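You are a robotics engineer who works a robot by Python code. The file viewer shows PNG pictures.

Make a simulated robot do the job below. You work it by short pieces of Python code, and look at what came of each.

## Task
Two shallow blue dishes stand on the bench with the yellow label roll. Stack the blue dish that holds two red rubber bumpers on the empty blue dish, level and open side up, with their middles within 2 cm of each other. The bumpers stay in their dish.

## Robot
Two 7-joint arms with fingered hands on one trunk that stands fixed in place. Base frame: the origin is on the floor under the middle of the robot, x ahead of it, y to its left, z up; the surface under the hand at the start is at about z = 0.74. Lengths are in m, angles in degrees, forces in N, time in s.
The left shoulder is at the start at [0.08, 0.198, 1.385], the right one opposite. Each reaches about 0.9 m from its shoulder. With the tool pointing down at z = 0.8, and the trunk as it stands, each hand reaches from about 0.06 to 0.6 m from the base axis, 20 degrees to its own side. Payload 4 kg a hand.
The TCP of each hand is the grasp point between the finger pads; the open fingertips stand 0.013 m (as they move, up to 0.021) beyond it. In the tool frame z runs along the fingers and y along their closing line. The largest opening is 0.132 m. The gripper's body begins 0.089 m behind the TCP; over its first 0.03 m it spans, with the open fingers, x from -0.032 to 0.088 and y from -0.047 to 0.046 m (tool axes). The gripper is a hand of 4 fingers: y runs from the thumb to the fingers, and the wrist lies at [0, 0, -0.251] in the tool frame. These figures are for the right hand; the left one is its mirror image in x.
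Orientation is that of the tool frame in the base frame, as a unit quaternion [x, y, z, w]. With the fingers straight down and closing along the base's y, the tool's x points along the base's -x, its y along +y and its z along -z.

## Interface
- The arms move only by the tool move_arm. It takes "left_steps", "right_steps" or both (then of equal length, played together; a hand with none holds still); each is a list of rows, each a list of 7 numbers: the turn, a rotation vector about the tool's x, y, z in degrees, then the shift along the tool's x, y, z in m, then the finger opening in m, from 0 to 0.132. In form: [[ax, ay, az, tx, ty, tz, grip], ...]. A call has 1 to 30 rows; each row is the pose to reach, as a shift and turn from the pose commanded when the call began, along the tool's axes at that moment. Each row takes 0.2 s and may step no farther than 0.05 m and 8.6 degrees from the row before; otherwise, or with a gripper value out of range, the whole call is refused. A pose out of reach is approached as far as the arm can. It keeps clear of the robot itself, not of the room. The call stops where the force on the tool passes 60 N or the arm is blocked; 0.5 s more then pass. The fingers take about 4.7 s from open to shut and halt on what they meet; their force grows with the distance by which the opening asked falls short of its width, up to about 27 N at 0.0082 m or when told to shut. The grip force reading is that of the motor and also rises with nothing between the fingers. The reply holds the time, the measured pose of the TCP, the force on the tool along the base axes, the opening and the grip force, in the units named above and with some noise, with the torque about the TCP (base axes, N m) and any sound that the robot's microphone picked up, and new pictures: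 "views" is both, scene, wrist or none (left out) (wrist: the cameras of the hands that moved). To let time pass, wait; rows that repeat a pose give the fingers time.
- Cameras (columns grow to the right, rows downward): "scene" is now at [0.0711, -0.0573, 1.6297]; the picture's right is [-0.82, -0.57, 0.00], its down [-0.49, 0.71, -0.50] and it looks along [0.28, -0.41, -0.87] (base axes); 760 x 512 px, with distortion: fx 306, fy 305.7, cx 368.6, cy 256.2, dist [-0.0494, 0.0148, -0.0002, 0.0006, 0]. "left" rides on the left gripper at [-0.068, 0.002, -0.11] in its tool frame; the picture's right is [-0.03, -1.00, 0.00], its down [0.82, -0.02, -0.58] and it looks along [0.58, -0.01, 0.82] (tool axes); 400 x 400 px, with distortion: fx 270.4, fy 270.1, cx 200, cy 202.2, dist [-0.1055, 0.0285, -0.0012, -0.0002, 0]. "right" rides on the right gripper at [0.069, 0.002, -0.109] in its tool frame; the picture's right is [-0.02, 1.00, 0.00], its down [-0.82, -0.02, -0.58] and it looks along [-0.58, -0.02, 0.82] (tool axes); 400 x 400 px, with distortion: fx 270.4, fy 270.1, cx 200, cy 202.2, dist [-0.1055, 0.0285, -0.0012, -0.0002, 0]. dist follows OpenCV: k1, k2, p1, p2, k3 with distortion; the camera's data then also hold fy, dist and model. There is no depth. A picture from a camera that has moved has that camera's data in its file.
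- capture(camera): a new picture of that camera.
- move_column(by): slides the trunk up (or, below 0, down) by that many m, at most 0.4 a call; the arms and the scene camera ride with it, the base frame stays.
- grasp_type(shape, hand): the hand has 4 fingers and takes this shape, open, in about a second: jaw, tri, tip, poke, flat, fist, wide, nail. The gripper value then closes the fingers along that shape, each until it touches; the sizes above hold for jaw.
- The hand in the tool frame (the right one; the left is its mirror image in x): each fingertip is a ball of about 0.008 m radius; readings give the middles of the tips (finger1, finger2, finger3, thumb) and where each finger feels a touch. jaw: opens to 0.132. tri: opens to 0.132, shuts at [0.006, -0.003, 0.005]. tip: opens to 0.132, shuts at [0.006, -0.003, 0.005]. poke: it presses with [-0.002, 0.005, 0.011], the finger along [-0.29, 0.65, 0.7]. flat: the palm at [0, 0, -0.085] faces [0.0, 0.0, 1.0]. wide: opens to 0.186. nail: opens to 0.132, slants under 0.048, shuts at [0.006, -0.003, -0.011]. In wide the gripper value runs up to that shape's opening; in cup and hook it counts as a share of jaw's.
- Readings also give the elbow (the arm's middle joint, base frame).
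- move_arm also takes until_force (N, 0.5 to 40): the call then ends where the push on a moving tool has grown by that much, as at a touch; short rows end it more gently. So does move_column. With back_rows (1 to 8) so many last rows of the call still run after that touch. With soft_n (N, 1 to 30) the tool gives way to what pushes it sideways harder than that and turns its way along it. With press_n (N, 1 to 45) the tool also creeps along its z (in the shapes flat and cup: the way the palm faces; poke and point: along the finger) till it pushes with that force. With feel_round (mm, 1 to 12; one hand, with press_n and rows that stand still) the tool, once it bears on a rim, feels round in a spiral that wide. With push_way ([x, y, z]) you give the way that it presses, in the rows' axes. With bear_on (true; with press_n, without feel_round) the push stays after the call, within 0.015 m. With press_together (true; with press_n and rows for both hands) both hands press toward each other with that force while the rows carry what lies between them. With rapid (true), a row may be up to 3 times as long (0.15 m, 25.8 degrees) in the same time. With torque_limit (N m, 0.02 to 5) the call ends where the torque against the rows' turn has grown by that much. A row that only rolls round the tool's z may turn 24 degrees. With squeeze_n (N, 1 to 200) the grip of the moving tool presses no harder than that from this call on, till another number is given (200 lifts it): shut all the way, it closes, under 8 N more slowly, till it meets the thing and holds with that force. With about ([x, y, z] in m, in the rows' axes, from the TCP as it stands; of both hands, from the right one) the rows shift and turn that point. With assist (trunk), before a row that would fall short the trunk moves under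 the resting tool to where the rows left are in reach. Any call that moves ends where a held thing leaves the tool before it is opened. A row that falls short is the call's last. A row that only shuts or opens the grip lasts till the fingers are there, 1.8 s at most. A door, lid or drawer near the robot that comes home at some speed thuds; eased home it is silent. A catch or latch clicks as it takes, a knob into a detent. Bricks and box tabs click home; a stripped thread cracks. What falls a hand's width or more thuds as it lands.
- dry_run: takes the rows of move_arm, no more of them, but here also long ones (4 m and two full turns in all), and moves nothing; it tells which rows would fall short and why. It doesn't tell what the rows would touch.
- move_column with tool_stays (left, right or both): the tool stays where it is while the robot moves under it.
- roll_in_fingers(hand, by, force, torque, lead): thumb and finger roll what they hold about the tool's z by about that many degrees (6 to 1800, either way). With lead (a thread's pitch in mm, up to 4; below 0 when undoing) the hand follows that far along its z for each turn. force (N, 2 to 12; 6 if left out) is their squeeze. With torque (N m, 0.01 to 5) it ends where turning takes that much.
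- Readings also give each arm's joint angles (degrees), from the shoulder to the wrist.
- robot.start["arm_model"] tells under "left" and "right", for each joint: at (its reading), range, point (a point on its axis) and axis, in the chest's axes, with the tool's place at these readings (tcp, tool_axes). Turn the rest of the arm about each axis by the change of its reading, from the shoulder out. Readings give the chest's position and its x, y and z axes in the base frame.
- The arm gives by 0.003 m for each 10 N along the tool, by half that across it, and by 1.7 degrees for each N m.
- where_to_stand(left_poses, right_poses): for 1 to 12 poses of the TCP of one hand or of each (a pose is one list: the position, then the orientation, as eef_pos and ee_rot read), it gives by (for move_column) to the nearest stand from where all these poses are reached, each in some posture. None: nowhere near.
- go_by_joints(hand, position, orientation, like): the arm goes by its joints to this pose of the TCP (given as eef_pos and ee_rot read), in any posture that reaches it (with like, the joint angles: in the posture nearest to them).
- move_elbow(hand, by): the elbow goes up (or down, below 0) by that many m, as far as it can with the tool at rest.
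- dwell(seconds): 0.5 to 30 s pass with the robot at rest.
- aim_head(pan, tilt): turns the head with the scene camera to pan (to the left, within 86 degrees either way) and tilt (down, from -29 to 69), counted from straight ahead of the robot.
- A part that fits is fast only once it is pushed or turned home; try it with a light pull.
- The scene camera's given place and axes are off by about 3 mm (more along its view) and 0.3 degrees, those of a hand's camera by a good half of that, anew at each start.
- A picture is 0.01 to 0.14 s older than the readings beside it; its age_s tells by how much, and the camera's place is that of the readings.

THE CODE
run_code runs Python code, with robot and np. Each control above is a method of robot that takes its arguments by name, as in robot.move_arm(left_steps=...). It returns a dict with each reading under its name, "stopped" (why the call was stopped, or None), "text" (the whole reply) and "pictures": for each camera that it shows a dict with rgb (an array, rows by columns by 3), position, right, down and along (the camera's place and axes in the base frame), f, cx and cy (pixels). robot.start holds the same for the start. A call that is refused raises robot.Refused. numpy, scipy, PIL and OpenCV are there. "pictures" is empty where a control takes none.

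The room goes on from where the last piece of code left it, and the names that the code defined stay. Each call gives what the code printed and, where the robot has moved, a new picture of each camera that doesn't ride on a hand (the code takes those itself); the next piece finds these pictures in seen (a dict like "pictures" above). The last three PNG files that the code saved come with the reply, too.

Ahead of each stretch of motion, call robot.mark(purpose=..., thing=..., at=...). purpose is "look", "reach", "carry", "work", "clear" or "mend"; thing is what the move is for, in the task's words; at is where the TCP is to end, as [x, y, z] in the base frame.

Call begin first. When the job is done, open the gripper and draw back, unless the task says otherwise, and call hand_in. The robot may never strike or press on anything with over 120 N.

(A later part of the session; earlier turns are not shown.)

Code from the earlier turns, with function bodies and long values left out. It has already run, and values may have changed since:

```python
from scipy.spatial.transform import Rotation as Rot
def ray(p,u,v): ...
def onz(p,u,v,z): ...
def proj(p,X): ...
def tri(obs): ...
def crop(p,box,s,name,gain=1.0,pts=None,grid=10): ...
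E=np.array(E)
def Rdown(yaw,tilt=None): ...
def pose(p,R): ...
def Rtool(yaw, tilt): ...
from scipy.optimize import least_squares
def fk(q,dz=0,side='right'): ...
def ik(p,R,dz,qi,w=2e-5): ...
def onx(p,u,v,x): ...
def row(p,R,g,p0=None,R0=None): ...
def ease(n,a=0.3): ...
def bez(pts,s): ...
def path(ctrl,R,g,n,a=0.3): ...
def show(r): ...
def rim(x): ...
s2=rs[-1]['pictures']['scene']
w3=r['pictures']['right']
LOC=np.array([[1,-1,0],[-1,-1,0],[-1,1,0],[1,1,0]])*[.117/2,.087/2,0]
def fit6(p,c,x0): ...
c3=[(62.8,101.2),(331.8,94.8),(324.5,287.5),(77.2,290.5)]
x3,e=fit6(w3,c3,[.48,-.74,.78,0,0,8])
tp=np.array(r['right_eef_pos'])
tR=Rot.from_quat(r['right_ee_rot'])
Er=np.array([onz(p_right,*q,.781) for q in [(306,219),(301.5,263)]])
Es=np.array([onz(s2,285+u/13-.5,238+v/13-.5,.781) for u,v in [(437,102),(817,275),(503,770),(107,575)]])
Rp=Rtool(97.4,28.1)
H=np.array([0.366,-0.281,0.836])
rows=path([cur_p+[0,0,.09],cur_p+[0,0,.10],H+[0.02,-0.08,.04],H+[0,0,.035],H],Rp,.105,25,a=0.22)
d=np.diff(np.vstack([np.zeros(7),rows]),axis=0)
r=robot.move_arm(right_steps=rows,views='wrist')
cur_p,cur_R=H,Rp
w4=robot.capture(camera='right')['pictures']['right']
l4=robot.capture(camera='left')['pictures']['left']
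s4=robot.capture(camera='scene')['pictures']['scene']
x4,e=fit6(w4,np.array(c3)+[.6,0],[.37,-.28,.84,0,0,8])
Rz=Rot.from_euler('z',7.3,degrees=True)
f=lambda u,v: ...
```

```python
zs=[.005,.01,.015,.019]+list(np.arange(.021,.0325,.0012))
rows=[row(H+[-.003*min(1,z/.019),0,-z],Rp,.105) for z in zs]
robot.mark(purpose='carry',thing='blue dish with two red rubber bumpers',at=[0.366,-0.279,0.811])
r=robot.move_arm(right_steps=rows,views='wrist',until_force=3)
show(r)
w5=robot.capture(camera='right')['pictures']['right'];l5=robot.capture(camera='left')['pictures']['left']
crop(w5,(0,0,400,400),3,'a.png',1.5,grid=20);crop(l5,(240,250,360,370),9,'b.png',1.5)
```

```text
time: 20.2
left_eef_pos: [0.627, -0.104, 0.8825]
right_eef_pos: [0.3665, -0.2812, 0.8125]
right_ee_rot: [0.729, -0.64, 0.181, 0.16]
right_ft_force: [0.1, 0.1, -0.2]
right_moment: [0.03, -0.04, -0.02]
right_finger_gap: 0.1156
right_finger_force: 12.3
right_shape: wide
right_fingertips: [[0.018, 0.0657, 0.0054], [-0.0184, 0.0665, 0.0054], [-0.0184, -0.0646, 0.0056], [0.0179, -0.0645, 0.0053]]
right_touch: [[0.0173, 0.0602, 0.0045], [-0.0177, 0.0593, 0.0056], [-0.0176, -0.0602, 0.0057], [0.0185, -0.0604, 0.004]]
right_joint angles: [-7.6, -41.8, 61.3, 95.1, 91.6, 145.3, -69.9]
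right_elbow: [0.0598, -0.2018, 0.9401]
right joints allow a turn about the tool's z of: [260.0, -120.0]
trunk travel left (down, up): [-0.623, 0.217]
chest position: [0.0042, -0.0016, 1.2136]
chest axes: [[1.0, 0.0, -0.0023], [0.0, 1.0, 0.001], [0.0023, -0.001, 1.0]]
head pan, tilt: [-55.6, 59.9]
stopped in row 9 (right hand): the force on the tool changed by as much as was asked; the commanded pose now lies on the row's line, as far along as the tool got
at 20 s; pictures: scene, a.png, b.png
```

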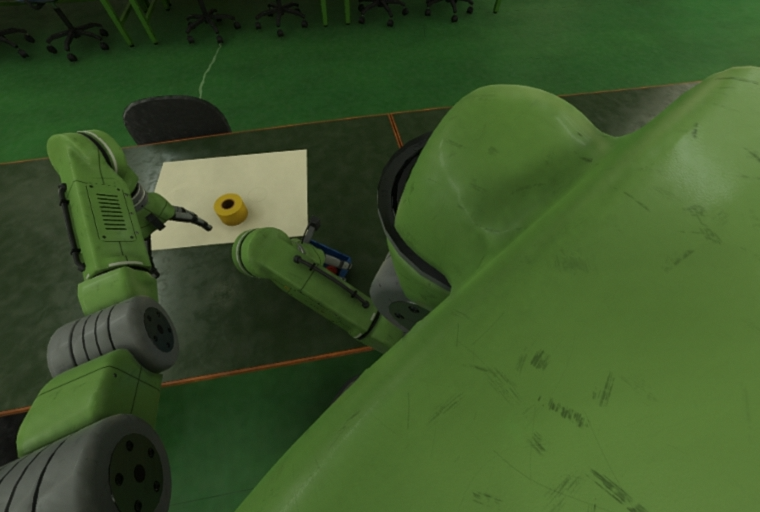

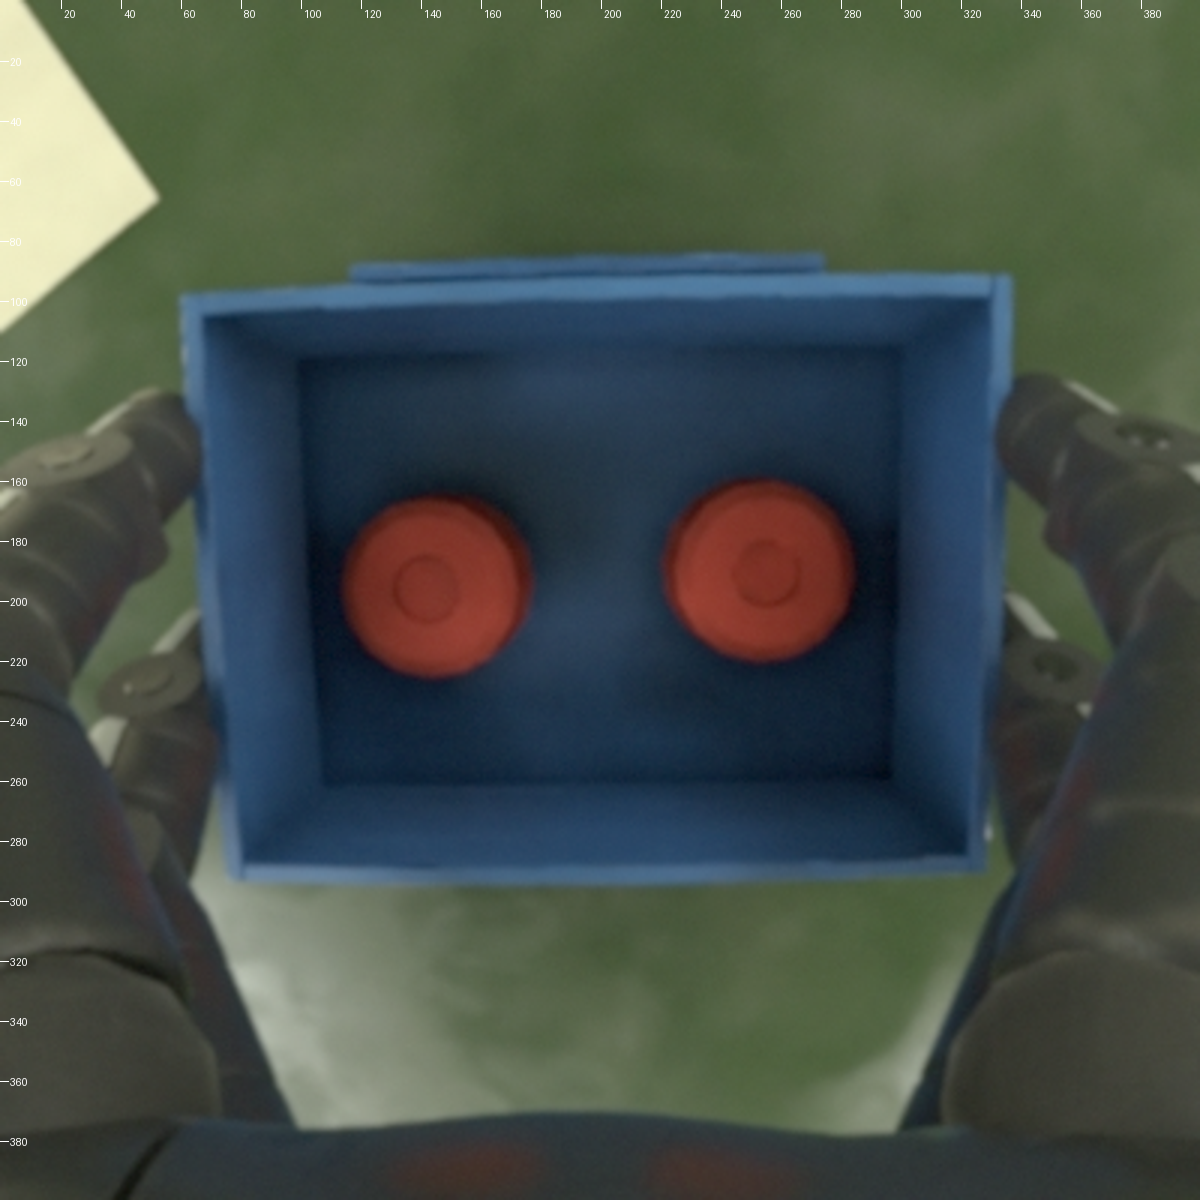

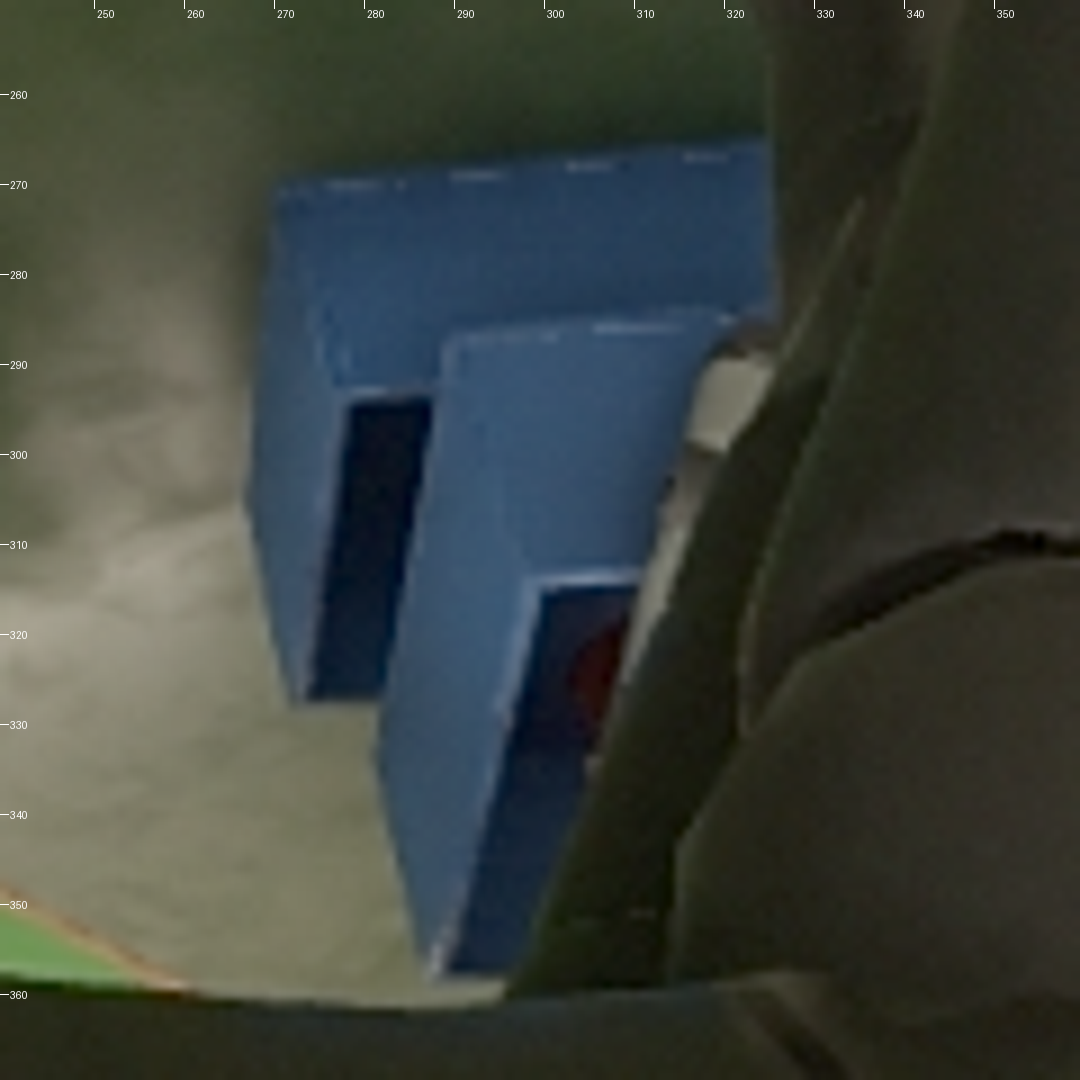

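```python
cur_p=np.array(r['right_eef_pos']);cur_R=Rp
U=cur_p+[0.005,-0.04,0.105]
rows=[[0,0,0,0,0,0,.155]]+path([cur_p+[0,0,.06],U],Rp,.155,8)
t=robot.dry_run(right_steps=rows)['text'];print(t);assert 'every row' in t
robot.mark(purpose='clear',thing='blue dish with two red rubber bumpers',at=[float(x) for x in U])
r=robot.move_arm(right_steps=rows,views='wrist');cur_p=U
show(r)
w6=robot.capture(camera='right')['pictures']['right'];l6=robot.capture(camera='left')['pictures']['left']
crop(w6,(0,0,400,400),3,'a.png',1.5,grid=20);crop(l6,(240,250,360,370),9,'b.png',1.5)
```

```text
every row is in reach
right fingertips at the last pose, as now bent (base frame): [[0.307, -0.346, 0.921], [0.303, -0.315, 0.904], [0.433, -0.299, 0.904], [0.437, -0.33, 0.921]]
time: 23.7
left_eef_pos: [0.6269, -0.1041, 0.8824]
right_eef_pos: [0.3707, -0.3204, 0.9178]
right_ee_rot: [0.729, -0.64, 0.181, 0.16]
right_ft_force: [0.7, -0.9, -0.2]
right_moment: [0.0, -0.01, 0.01]
right_finger_gap: 0.1532
right_finger_force: 0.1
right_shape: wide
right_fingertips: [[0.018, 0.0847, -0.0012], [-0.0183, 0.0841, -0.0006], [-0.0176, -0.0856, -0.0005], [0.0178, -0.0854, -0.0018]]
right_joint angles: [1.0, -51.9, 89.7, 86.4, 81.5, 156.5, -91.7]
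right_elbow: [0.078, -0.1963, 1.0]
right joints allow a turn about the tool's z of: [270.0, -80.0]
trunk travel left (down, up): [-0.623, 0.217]
chest position: [0.0042, -0.0017, 1.2136]
chest axes: [[1.0, 0.0, -0.0023], [0.0, 1.0, 0.0011], [0.0023, -0.0011, 1.0]]
head pan, tilt: [-55.6, 59.9]
at 24 s; pictures: scene, a.png, b.png
```

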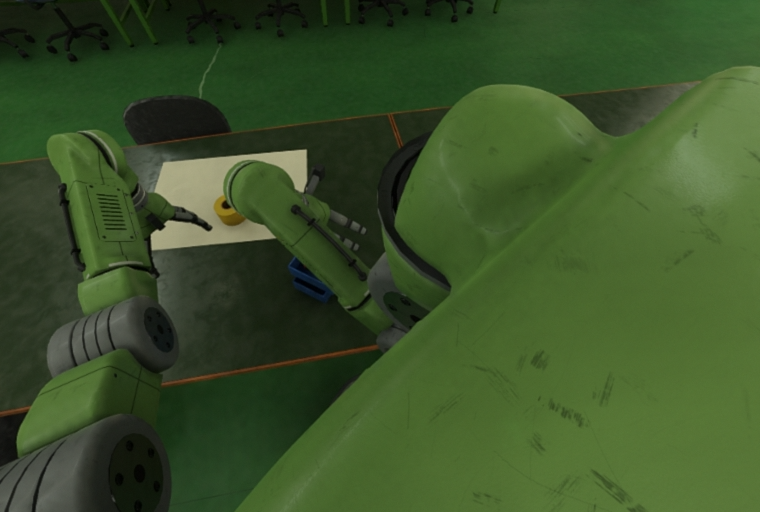

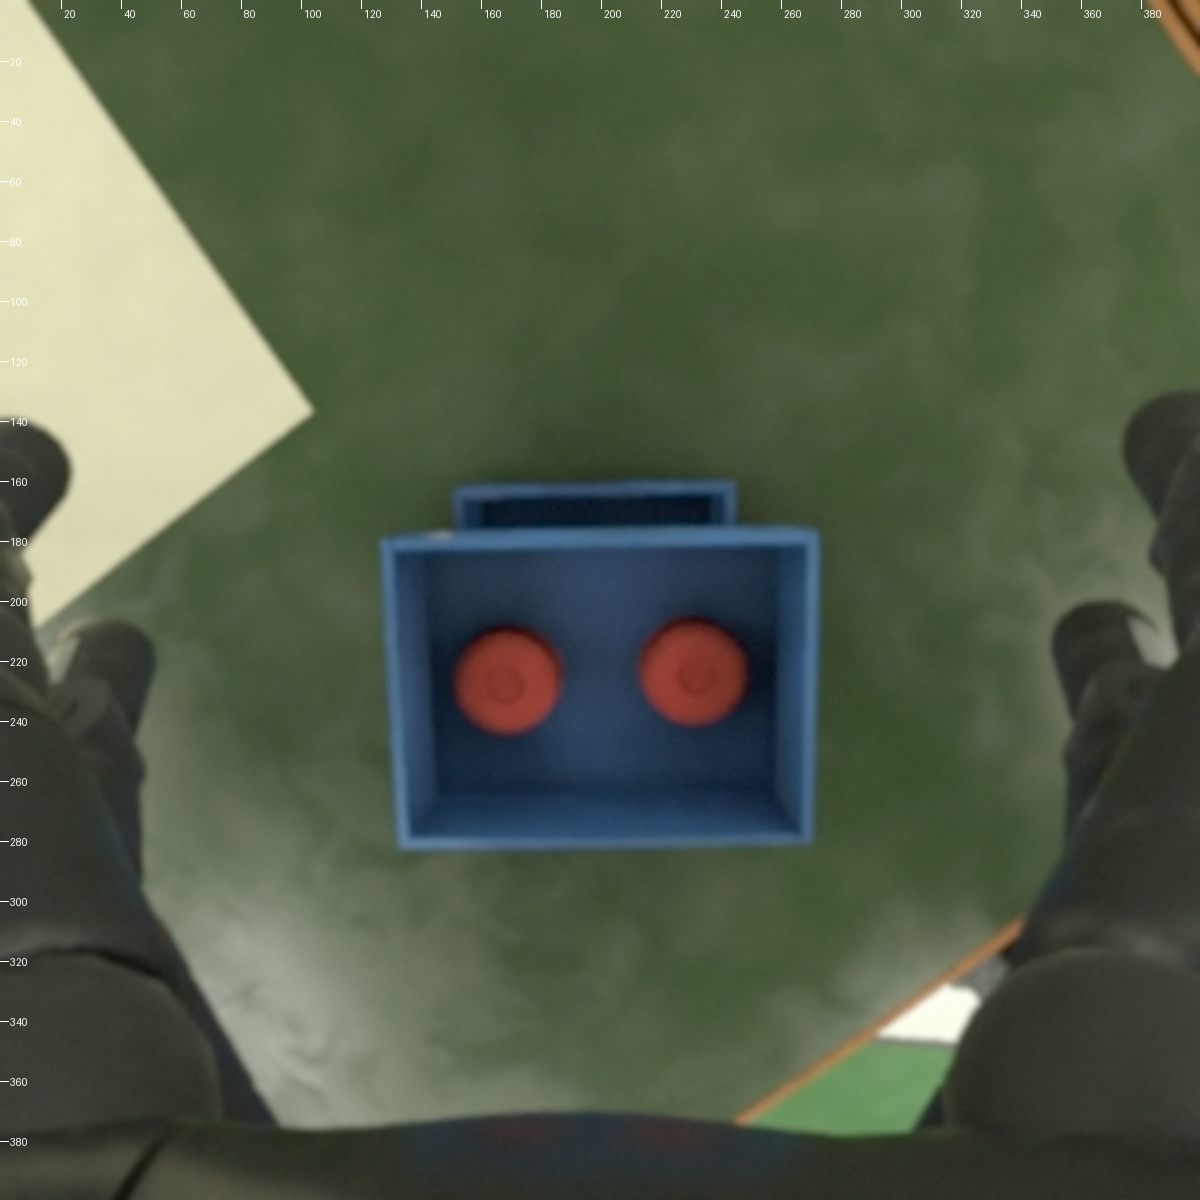

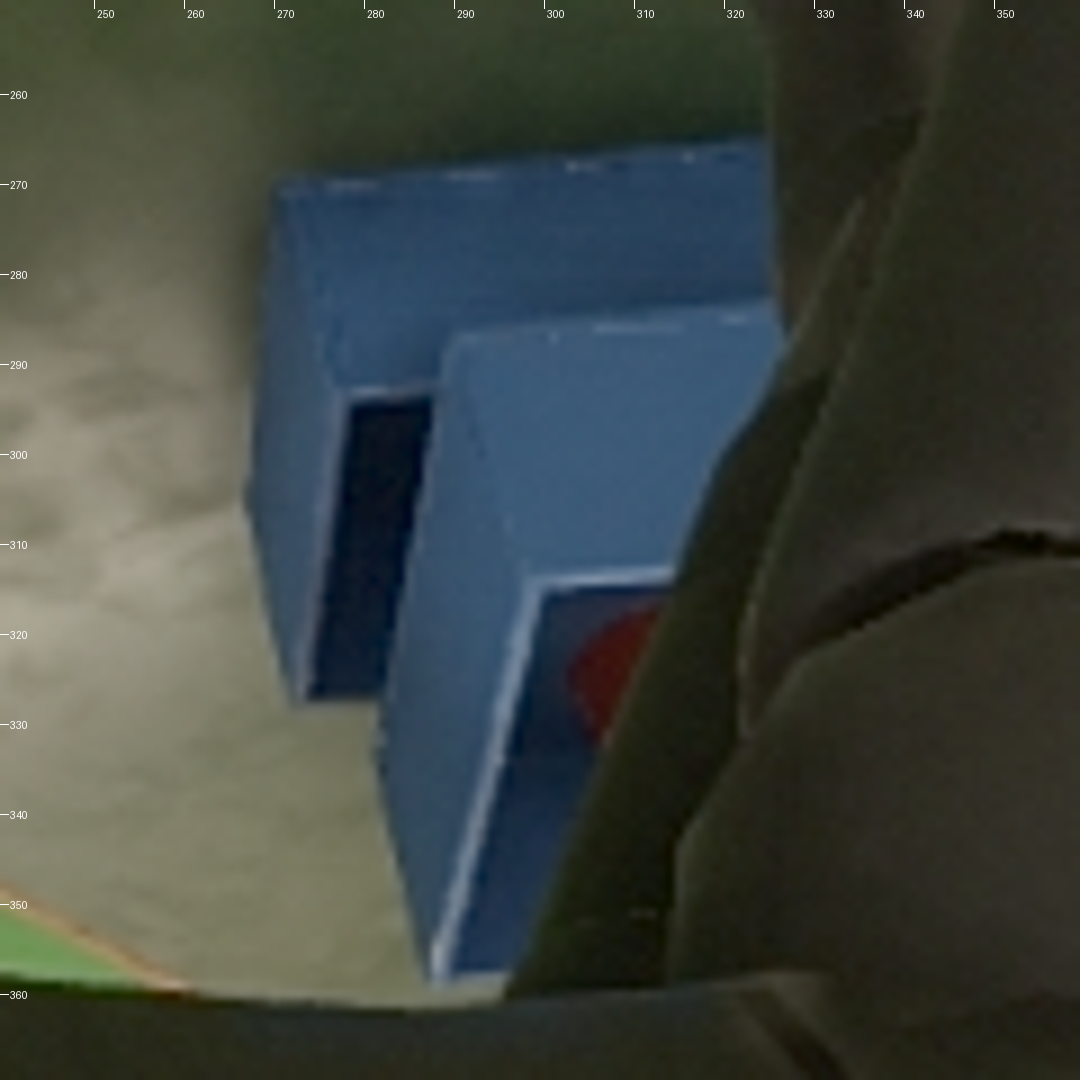

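```python
c6=np.array([(387,543),(814,535),(807,838),(404,845)])/3-.5
x6,e=fit6(w6,c6,[.37,-.28,.82,0,0,8]);print(x6,e)
lo=(onz(w6,459/3-.5,492/3-.5,x6[2]-.04)+onz(w6,732/3-.5,486/3-.5,x6[2]-.04))/2+Rz.apply([0,.0585,0])
print(lo,np.linalg.norm((lo-x6[:3])[:2]))
```

```text
[ 0.3661 -0.2771  0.8246  0.4169 -0.7039  7.1204] [-0.   0.  -0.1  0.2  0.3 -0.1 -0.2 -0.1]
[ 0.3678 -0.2763  0.7846] 0.0018073313039346209
at 24 s; pictures: none, as the robot has not moved
```

Request:
hand_in()

```text
Handed in.
```

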